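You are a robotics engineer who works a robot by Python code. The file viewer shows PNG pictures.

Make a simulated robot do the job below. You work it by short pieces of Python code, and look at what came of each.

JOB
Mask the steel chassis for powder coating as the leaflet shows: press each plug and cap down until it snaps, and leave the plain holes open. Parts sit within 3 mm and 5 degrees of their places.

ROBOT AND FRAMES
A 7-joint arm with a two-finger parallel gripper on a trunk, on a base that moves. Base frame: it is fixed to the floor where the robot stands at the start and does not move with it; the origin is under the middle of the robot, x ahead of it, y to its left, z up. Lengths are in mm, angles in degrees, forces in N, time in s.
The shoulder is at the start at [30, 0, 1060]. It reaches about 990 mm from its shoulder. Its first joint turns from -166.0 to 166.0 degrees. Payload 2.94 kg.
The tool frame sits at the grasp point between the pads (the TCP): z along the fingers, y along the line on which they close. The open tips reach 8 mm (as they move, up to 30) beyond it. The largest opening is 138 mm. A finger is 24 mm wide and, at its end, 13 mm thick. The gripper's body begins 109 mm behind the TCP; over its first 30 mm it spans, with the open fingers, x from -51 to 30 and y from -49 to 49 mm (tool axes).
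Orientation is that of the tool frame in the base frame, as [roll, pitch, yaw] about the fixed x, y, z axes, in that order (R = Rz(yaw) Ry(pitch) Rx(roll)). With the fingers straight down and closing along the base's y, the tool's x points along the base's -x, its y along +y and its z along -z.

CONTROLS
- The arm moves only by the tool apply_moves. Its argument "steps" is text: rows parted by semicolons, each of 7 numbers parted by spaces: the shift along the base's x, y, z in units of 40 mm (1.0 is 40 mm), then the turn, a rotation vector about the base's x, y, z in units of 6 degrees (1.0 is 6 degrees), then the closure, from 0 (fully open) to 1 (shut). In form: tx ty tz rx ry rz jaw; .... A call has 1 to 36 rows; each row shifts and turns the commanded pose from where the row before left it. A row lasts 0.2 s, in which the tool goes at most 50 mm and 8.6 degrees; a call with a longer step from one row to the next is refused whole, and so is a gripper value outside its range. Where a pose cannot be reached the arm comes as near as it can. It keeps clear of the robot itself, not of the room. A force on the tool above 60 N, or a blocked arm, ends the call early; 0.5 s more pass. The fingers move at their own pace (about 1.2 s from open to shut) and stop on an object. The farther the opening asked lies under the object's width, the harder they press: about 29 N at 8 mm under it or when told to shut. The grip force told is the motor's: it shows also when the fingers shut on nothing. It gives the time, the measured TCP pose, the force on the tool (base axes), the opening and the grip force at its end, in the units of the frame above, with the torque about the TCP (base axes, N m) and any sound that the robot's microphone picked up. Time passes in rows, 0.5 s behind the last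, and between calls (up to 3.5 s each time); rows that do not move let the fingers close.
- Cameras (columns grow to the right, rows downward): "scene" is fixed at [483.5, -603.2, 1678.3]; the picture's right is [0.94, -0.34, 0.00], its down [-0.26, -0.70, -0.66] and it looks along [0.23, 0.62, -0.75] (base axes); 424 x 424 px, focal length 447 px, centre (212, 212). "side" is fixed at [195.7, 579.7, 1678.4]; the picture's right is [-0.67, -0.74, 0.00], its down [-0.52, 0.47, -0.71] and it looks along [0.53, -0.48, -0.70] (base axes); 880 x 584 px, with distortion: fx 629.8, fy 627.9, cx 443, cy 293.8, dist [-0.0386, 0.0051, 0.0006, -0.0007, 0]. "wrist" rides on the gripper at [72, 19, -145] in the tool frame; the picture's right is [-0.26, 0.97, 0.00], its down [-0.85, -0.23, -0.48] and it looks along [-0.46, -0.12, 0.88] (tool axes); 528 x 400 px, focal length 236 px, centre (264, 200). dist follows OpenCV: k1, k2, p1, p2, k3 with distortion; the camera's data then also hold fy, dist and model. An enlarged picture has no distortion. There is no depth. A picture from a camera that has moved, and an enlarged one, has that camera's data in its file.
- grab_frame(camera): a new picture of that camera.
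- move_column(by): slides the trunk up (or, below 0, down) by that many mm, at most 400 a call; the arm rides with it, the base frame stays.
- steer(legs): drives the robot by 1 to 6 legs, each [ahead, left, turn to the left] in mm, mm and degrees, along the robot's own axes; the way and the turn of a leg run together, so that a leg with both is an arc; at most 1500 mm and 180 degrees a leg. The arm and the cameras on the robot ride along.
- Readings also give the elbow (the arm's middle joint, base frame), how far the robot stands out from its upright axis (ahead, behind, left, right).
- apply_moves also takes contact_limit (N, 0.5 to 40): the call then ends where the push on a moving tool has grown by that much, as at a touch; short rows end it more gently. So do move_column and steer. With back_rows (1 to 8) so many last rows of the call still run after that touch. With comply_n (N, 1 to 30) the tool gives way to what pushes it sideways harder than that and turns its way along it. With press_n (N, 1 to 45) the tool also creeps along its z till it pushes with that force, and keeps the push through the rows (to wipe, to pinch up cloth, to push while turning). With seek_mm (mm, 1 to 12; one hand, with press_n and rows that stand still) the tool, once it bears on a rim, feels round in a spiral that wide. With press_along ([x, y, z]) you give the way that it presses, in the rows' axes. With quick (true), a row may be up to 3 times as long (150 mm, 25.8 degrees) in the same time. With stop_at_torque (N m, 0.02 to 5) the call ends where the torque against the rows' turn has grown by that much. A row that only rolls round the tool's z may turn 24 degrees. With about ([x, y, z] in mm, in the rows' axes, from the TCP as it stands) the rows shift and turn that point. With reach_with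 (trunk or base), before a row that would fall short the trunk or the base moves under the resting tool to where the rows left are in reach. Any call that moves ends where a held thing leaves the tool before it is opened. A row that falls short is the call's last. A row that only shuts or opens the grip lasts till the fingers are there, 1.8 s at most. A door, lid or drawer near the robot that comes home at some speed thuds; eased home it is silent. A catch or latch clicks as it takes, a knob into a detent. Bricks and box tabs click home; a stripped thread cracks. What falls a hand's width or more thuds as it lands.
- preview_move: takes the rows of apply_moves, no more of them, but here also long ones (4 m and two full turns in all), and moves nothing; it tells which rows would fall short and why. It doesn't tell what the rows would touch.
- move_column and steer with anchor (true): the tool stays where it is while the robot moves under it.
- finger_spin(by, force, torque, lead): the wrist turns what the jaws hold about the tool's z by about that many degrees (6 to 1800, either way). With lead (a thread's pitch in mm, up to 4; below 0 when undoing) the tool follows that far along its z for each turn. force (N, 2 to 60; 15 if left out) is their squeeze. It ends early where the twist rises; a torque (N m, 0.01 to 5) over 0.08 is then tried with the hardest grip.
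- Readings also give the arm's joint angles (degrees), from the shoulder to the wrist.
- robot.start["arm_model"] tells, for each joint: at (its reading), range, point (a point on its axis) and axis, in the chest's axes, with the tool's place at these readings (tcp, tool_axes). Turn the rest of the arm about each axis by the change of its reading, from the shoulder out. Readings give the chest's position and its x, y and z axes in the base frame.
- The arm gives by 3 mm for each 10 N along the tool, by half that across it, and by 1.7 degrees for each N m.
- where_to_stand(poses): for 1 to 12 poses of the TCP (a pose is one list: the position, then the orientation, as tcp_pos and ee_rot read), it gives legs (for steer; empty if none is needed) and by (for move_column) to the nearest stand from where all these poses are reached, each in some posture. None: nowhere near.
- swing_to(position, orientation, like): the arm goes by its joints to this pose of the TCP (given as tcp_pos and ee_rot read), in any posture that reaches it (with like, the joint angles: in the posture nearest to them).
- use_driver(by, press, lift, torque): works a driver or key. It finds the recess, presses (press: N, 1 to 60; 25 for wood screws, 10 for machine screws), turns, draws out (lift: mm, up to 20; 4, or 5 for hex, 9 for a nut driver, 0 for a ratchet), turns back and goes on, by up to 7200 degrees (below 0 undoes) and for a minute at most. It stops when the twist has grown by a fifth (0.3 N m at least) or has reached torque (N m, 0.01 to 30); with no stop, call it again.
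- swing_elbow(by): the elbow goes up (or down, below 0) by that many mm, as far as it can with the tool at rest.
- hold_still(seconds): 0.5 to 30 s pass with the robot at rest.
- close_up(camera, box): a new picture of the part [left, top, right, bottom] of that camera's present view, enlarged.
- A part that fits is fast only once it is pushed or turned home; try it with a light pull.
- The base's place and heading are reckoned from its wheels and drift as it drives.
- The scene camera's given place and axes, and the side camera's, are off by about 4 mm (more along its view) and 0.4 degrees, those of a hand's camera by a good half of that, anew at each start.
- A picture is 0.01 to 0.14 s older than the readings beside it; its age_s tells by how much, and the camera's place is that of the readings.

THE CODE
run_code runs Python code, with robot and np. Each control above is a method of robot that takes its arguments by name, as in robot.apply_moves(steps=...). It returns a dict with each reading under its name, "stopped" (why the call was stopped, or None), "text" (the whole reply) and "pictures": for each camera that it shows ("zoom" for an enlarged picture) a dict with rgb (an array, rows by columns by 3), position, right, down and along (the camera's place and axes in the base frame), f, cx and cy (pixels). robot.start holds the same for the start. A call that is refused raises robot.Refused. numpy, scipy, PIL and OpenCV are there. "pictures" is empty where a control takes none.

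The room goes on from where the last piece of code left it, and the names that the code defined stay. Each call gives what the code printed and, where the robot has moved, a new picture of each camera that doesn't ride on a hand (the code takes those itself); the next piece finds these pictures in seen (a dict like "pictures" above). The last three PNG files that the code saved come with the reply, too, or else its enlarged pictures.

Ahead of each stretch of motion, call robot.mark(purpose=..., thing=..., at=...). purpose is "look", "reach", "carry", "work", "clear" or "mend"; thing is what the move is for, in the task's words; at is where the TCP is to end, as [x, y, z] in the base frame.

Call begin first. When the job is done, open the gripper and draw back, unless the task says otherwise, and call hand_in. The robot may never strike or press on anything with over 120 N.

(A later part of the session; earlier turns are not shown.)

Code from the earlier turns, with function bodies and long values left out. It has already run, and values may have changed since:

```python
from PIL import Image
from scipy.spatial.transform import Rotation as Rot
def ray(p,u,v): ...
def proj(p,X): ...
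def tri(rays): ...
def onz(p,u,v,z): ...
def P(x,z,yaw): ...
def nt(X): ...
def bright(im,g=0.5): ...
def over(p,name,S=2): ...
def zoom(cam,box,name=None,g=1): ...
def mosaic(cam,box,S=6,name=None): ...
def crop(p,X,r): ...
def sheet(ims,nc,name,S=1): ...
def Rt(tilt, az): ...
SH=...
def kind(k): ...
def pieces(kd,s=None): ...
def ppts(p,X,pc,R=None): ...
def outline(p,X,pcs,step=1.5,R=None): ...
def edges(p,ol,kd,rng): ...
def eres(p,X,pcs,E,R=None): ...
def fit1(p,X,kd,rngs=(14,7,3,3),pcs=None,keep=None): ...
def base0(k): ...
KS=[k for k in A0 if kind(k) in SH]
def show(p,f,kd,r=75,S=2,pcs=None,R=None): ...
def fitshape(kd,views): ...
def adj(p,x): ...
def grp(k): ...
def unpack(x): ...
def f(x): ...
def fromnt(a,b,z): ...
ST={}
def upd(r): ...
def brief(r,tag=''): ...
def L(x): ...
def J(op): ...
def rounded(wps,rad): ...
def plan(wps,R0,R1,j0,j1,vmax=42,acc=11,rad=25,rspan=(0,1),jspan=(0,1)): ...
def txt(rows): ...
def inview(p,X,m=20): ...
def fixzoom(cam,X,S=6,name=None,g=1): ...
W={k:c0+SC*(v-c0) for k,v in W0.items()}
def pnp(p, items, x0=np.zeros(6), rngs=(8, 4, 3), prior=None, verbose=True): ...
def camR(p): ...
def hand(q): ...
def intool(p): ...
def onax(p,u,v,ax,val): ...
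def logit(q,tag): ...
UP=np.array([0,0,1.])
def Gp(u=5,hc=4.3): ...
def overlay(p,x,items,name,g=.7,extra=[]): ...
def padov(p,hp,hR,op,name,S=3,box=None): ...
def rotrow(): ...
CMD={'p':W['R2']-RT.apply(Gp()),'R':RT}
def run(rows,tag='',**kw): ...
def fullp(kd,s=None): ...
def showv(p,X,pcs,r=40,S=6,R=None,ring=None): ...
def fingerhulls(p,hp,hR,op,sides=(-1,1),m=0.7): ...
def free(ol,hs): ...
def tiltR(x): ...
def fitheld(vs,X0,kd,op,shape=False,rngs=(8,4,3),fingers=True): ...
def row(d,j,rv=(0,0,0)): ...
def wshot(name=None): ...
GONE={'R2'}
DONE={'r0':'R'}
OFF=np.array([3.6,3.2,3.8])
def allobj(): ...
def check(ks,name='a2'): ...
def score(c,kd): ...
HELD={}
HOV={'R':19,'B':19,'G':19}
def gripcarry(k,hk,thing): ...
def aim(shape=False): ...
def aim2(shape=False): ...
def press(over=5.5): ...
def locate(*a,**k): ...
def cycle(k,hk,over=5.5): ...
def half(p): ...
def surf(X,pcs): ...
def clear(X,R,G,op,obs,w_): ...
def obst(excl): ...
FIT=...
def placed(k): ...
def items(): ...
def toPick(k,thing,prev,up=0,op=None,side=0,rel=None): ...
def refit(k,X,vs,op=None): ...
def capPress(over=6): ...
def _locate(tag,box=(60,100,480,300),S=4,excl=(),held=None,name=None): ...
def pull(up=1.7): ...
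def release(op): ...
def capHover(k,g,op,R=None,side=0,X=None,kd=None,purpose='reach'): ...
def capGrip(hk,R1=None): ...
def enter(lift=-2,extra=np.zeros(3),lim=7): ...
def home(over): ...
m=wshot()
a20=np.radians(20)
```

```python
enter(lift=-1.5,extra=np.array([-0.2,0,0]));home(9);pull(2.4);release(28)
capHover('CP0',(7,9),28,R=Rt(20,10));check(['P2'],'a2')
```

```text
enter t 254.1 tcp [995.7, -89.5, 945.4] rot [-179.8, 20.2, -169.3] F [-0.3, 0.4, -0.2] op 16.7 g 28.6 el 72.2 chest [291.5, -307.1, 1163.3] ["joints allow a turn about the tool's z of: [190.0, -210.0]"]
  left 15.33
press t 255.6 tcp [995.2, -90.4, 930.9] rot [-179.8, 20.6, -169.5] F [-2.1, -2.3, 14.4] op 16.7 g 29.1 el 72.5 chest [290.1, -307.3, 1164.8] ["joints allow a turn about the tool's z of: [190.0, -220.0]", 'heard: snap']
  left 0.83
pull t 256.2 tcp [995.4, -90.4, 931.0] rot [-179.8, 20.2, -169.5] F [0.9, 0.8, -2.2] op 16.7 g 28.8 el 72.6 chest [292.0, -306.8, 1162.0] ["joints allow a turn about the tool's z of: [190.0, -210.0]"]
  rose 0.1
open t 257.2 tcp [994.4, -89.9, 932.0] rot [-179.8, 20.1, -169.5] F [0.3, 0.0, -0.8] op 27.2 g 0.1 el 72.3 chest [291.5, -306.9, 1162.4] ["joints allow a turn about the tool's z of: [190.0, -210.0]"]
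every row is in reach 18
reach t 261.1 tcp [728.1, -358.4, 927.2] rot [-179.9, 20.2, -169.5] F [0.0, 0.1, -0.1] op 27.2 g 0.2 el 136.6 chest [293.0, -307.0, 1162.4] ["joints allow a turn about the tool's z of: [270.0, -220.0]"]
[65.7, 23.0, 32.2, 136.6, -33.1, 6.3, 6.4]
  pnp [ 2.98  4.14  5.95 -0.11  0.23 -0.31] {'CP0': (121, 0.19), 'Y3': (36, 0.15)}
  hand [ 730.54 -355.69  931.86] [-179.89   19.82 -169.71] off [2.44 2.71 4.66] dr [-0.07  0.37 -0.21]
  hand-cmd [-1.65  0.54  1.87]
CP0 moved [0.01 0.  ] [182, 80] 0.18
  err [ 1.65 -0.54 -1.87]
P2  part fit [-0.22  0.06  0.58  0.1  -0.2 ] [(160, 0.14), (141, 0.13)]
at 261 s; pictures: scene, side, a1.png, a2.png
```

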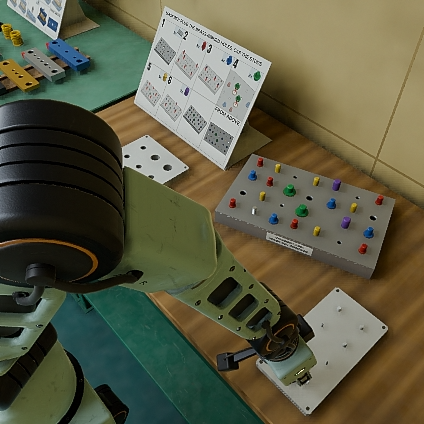

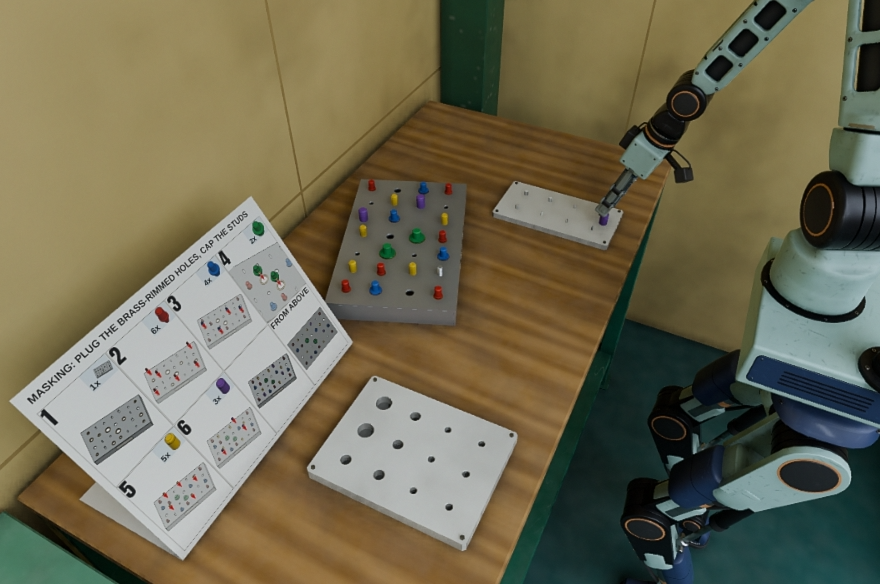

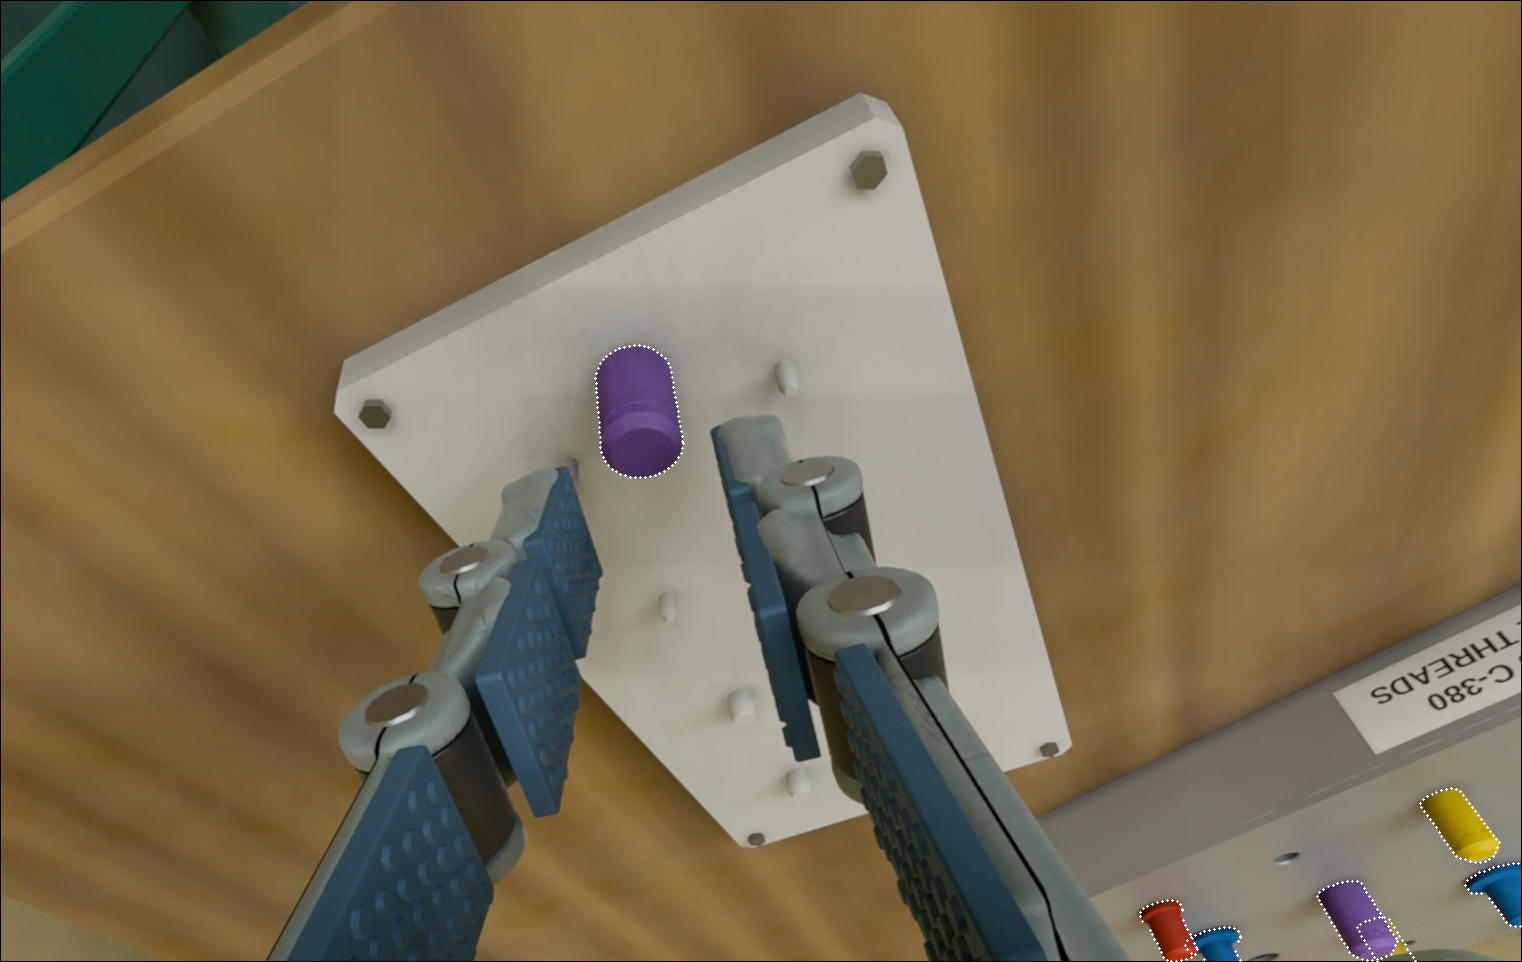

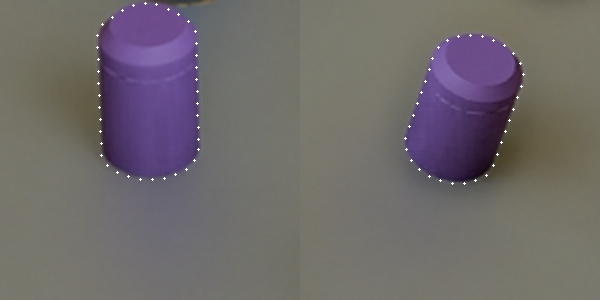

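```python
FIT['P2']=[-.22,.06,.58,.1,-.2]
capGrip('P0',Rt(20,22))
```

```text
down t 262.8 tcp [729.3, -358.6, 902.6] rot [-179.8, 20.2, -169.5] F [-0.2, -0.5, -1.4] op 27.9 g 0.0 el 136.3 chest [293.0, -307.1, 1162.4] ["joints allow a turn about the tool's z of: [360.0, -230.0]"]
  pnp [ 2.17  2.36  4.07 -0.04  0.13 -0.24] {'CP0': (136, 0.17)}
  hand [ 732.72 -356.14  906.19] [-179.71   20.   -169.64] off [3.42 2.46 3.59] dr [-0.12  0.19 -0.17]
  hand-cmd [-0.24  0.23  0.34]
CP0 moved [0. 0.] [203] 0.2
  err [-0.56  0.09  0.4 ]
grip t 263.6 tcp [729.3, -358.6, 902.7] rot [-179.8, 20.2, -169.5] F [0.1, 0.8, 0.0] op 17.3 g 28.8 el 136.2 chest [292.9, -307.0, 1162.4] ['mean force: [-0.25, -0.26, 0.1]', "joints allow a turn about the tool's z of: [360.0, -230.0]"]
every row is in reach 18
carry t 267.7 tcp [817.1, 16.9, 954.2] rot [-179.9, 20.6, -157.4] F [-0.6, 0.2, -0.1] op 17.3 g 28.8 el 102.8 chest [291.9, -305.9, 1163.8] ["joints allow a turn about the tool's z of: [210.0, -230.0]"]
[10.8, 37.8, 29.9, 102.8, -46.5, 30.3, 48.5]
  pnp [ 4.09  2.71  2.81 -0.06  0.11 -0.21] {'P0': (36, 0.32), 'r0': (82, 0.54), 'r1': (26, 0.29), 'r4': (56, 0.58), 'r3': (57, 0.31), 'b3': (32, 0.37), 'b0': (73, 0.49), 'b1': (49, 0.47), 'g0': (51, 0.54), 'Y2': (48, 0.38), 'Y3': (63, 0.47), 'P1': (35, 0.22)}
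  hand [820.97  20.6  958.52] [-179.84   20.4  -157.77] off [3.87 3.7  4.32] dr [-0.13  0.16 -0.39]
  hand-cmd [ 1.19  0.35 -1.01]
  part fit [-0.8  -0.44  1.49  1.2  -0.88] [(188, 0.23), (39, 0.17), (55, 0.24)]
  part-hole [ 0.63  0.09 26.01]
at 268 s; pictures: scene, side, a3.png, a2.png
```

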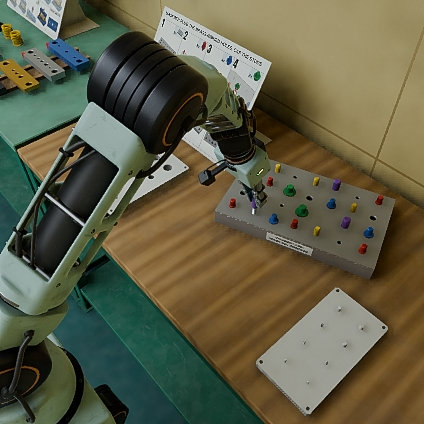

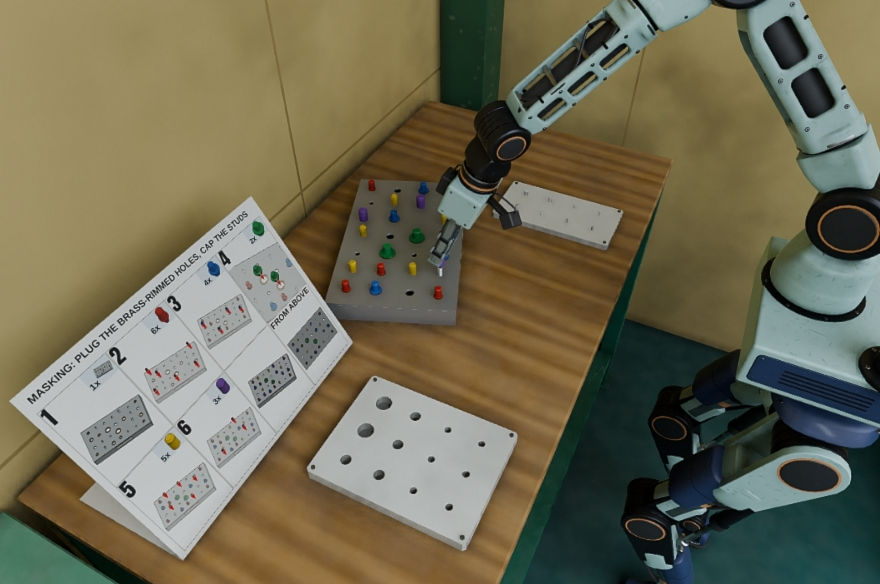

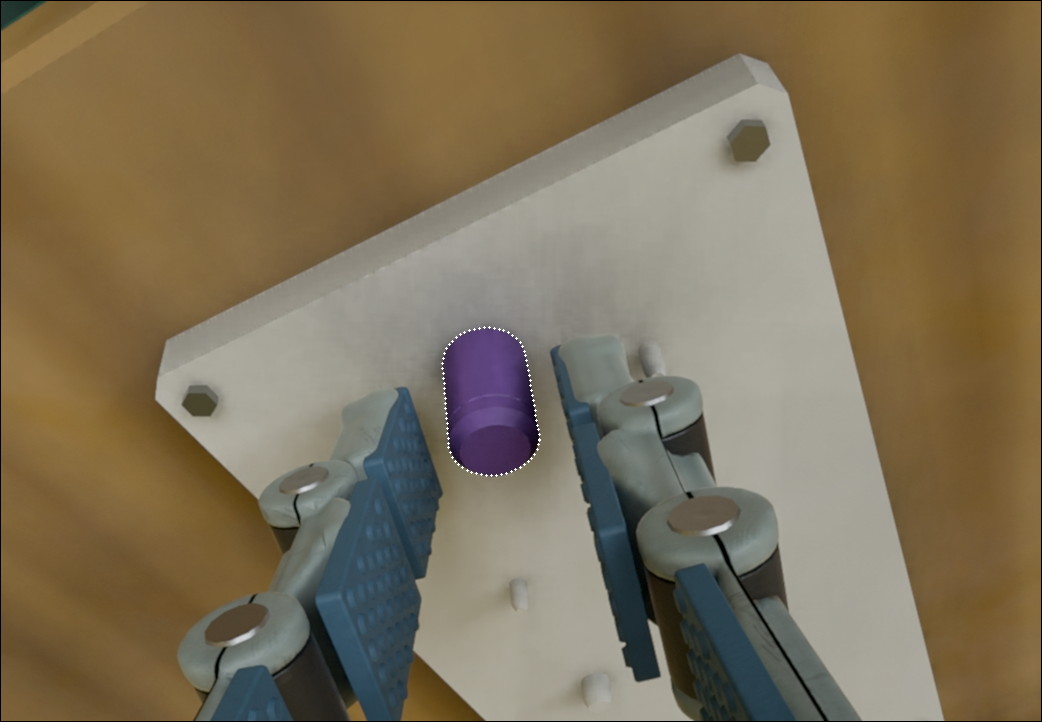

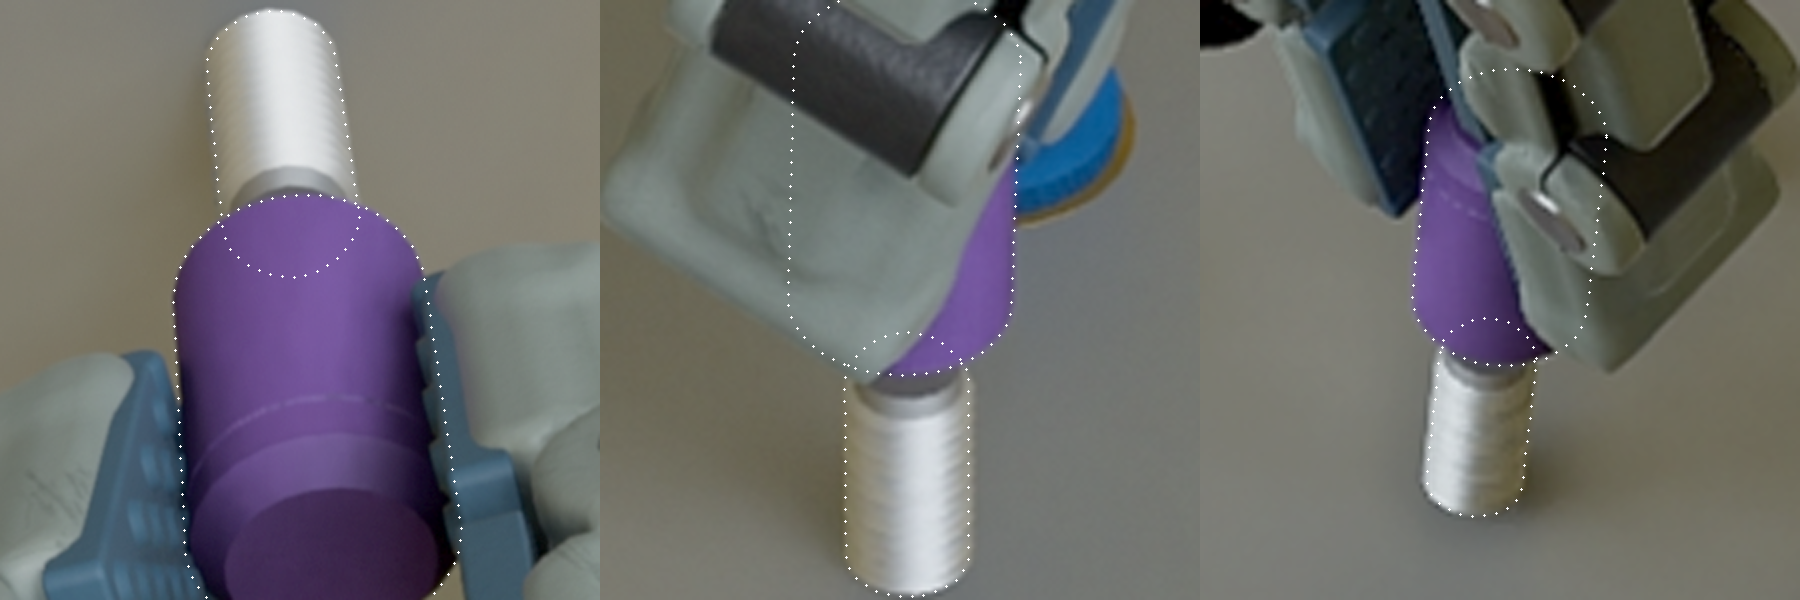

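```python
enter(lift=-1.5,extra=np.array([-0.2,0,0]));home(8.5);pull(1.8);release(28)
p0=CMD['p'].copy();g=fromnt(625,-300,1025)
robot.mark(purpose='clear',thing='chassis',at=L(g-OFF))
rows=plan([p0,p0+UP*60,g],CMD['R'],CMD['R'],ST['j'],0,rad=[(28,40)],acc=9,jspan=(.3,.9))
r=run(rows,'back')
ks=[k for k in KS if grp(k)==0];print(len(ks),len(DONE))
check(ks,'a1')
zf=zoom('side',[320,170,480,330],'a2');zg=zoom('scene',[210,125,400,315],'a3')
```

```text
enter t 268.8 tcp [816.4, 18.1, 942.9] rot [-179.1, 19.5, -157.2] F [0.0, 0.1, 0.3] op 17.3 g 28.8 el 101.9 chest [292.0, -305.8, 1163.5] ["joints allow a turn about the tool's z of: [210.0, -230.0]"]
  left 14.64
press t 270.2 tcp [816.0, 17.5, 929.3] rot [-179.3, 19.8, -157.3] F [-0.7, -1.1, 17.6] op 17.3 g 28.9 el 102.1 chest [290.2, -309.2, 1163.8] ["joints allow a turn about the tool's z of: [210.0, -240.0]", 'heard: snap']
  left 1.04
pull t 270.8 tcp [816.2, 17.6, 929.3] rot [-179.2, 19.3, -157.5] F [0.2, -0.3, -2.2] op 17.3 g 29.0 el 101.9 chest [292.4, -306.1, 1163.4] ["joints allow a turn about the tool's z of: [210.0, -230.0]"]
  rose 0.0
open t 271.5 tcp [816.3, 17.6, 929.5] rot [-179.2, 19.3, -157.5] F [-0.1, -0.1, -0.4] op 27.9 g 0.0 el 101.8 chest [292.2, -306.2, 1163.8] ["joints allow a turn about the tool's z of: [210.0, -230.0]"]
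back t 273.9 tcp [688.9, -47.6, 1021.7] rot [-178.9, 19.3, -157.3] F [-1.0, -0.8, -0.4] op 137.5 g 0.0 el 127.4 chest [292.1, -306.2, 1163.7] ["joints allow a turn about the tool's z of: [140.0, -250.0]"]
20 20
r0  part fit [-0.02 -0.17  0.29  0.11  0.13] [(138, 0.26), (68, 0.08)]
r1  part fit [-0.15 -0.12  0.3   0.06  0.02] [(138, 0.18), (91, 0.23)]
r2  part fit [-0.05 -0.13  0.27  0.1   0.1 ] [(134, 0.2), (95, 0.17)]
r3  part fit [ 0.28 -0.03  0.55  0.37  0.71] [(129, 0.29), (103, 0.16)]
r4  part fit [-0.37 -0.15  0.39  0.08 -0.08] [(118, 0.29), (111, 0.18)]
r5  part fit [-0.15  0.04  0.37 -0.43  0.5 ] [(116, 0.23), (103, 0.25)]
b0  part fit [-0.08 -0.17  0.51  0.27 -0.23] [(165, 0.26), (114, 0.29)]
b1  part fit [-0.06  0.07  0.51 -0.29 -0.15] [(156, 0.33), (124, 0.34)]
b2  part fit [ 0.    0.16  0.48 -0.65 -0.39] [(147, 0.28), (122, 0.19)]
b3  part fit [-0.13 -0.05  0.54 -0.34 -0.41] [(139, 0.34), (132, 0.26)]
g0  part fit [-0.07 -0.1   0.38  0.12  0.3 ] [(196, 0.23), (152, 0.27)]
g1  part fit [-0.02 -0.05  0.4  -0.05  0.33] [(191, 0.24), (158, 0.26)]
Y0  part fit [ 0.04 -0.12  0.74 -0.3  -0.38] [(139, 0.18), (104, 0.12)]
Y1  part fit [-0.07 -0.03  0.72 -0.16 -0.28] [(139, 0.14), (100, 0.14)]
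Y2  part fit [-0.03 -0.07  0.78 -0.2  -0.31] [(132, 0.16), (103, 0.13)]
Y3  part fit [ 0.08 -0.1   0.64 -0.12 -0.41] [(130, 0.13), (111, 0.12)]
Y4  part fit [ 0.01 -0.07  0.62 -0.24 -0.33] [(126, 0.16), (109, 0.18)]
P0  part fit [-0.14 -0.04  0.57  0.03 -0.2 ] [(176, 0.18), (134, 0.14)]
P1  part fit [-0.35  0.01  0.62 -0.27  0.01] [(163, 0.11), (132, 0.1)]
P2  part fit [-0.21  0.07  0.62  0.17 -0.32] [(160, 0.14), (141, 0.12)]
at 274 s; pictures: scene, side, a2.png, a3.png
```

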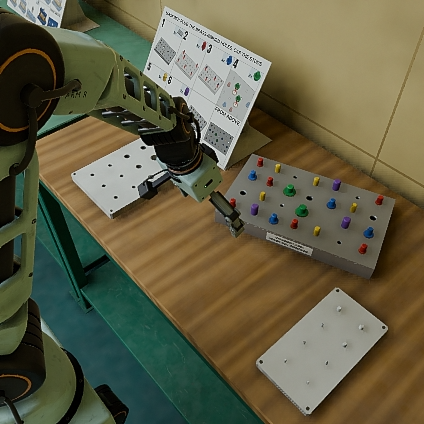

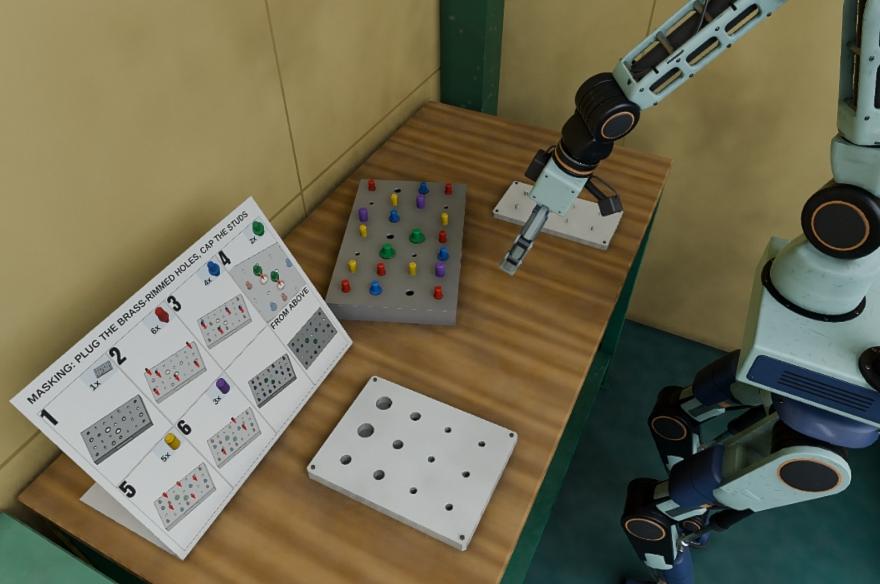

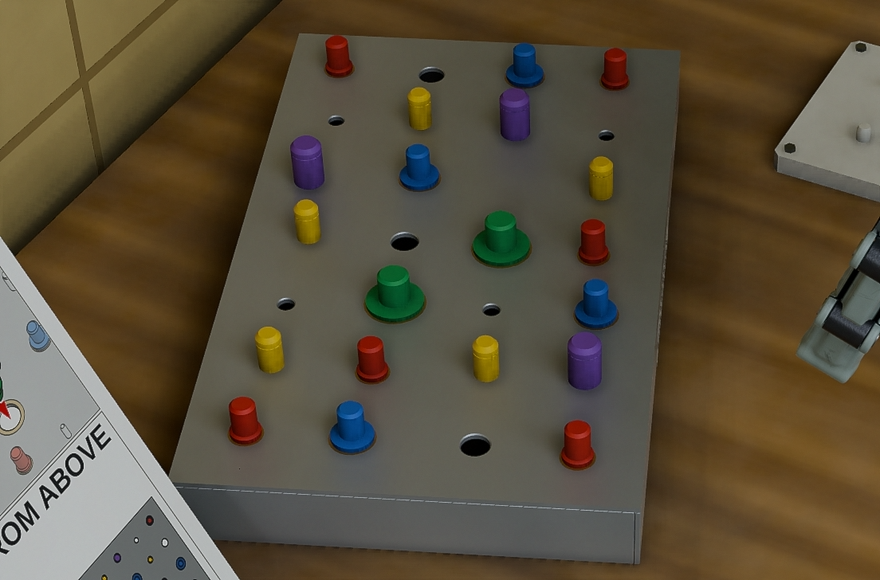

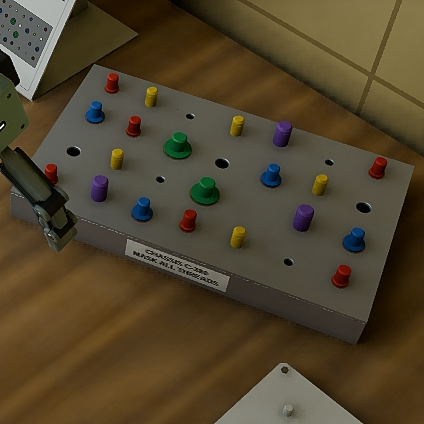

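Request:
hand_in()

```text
Handed in.
```

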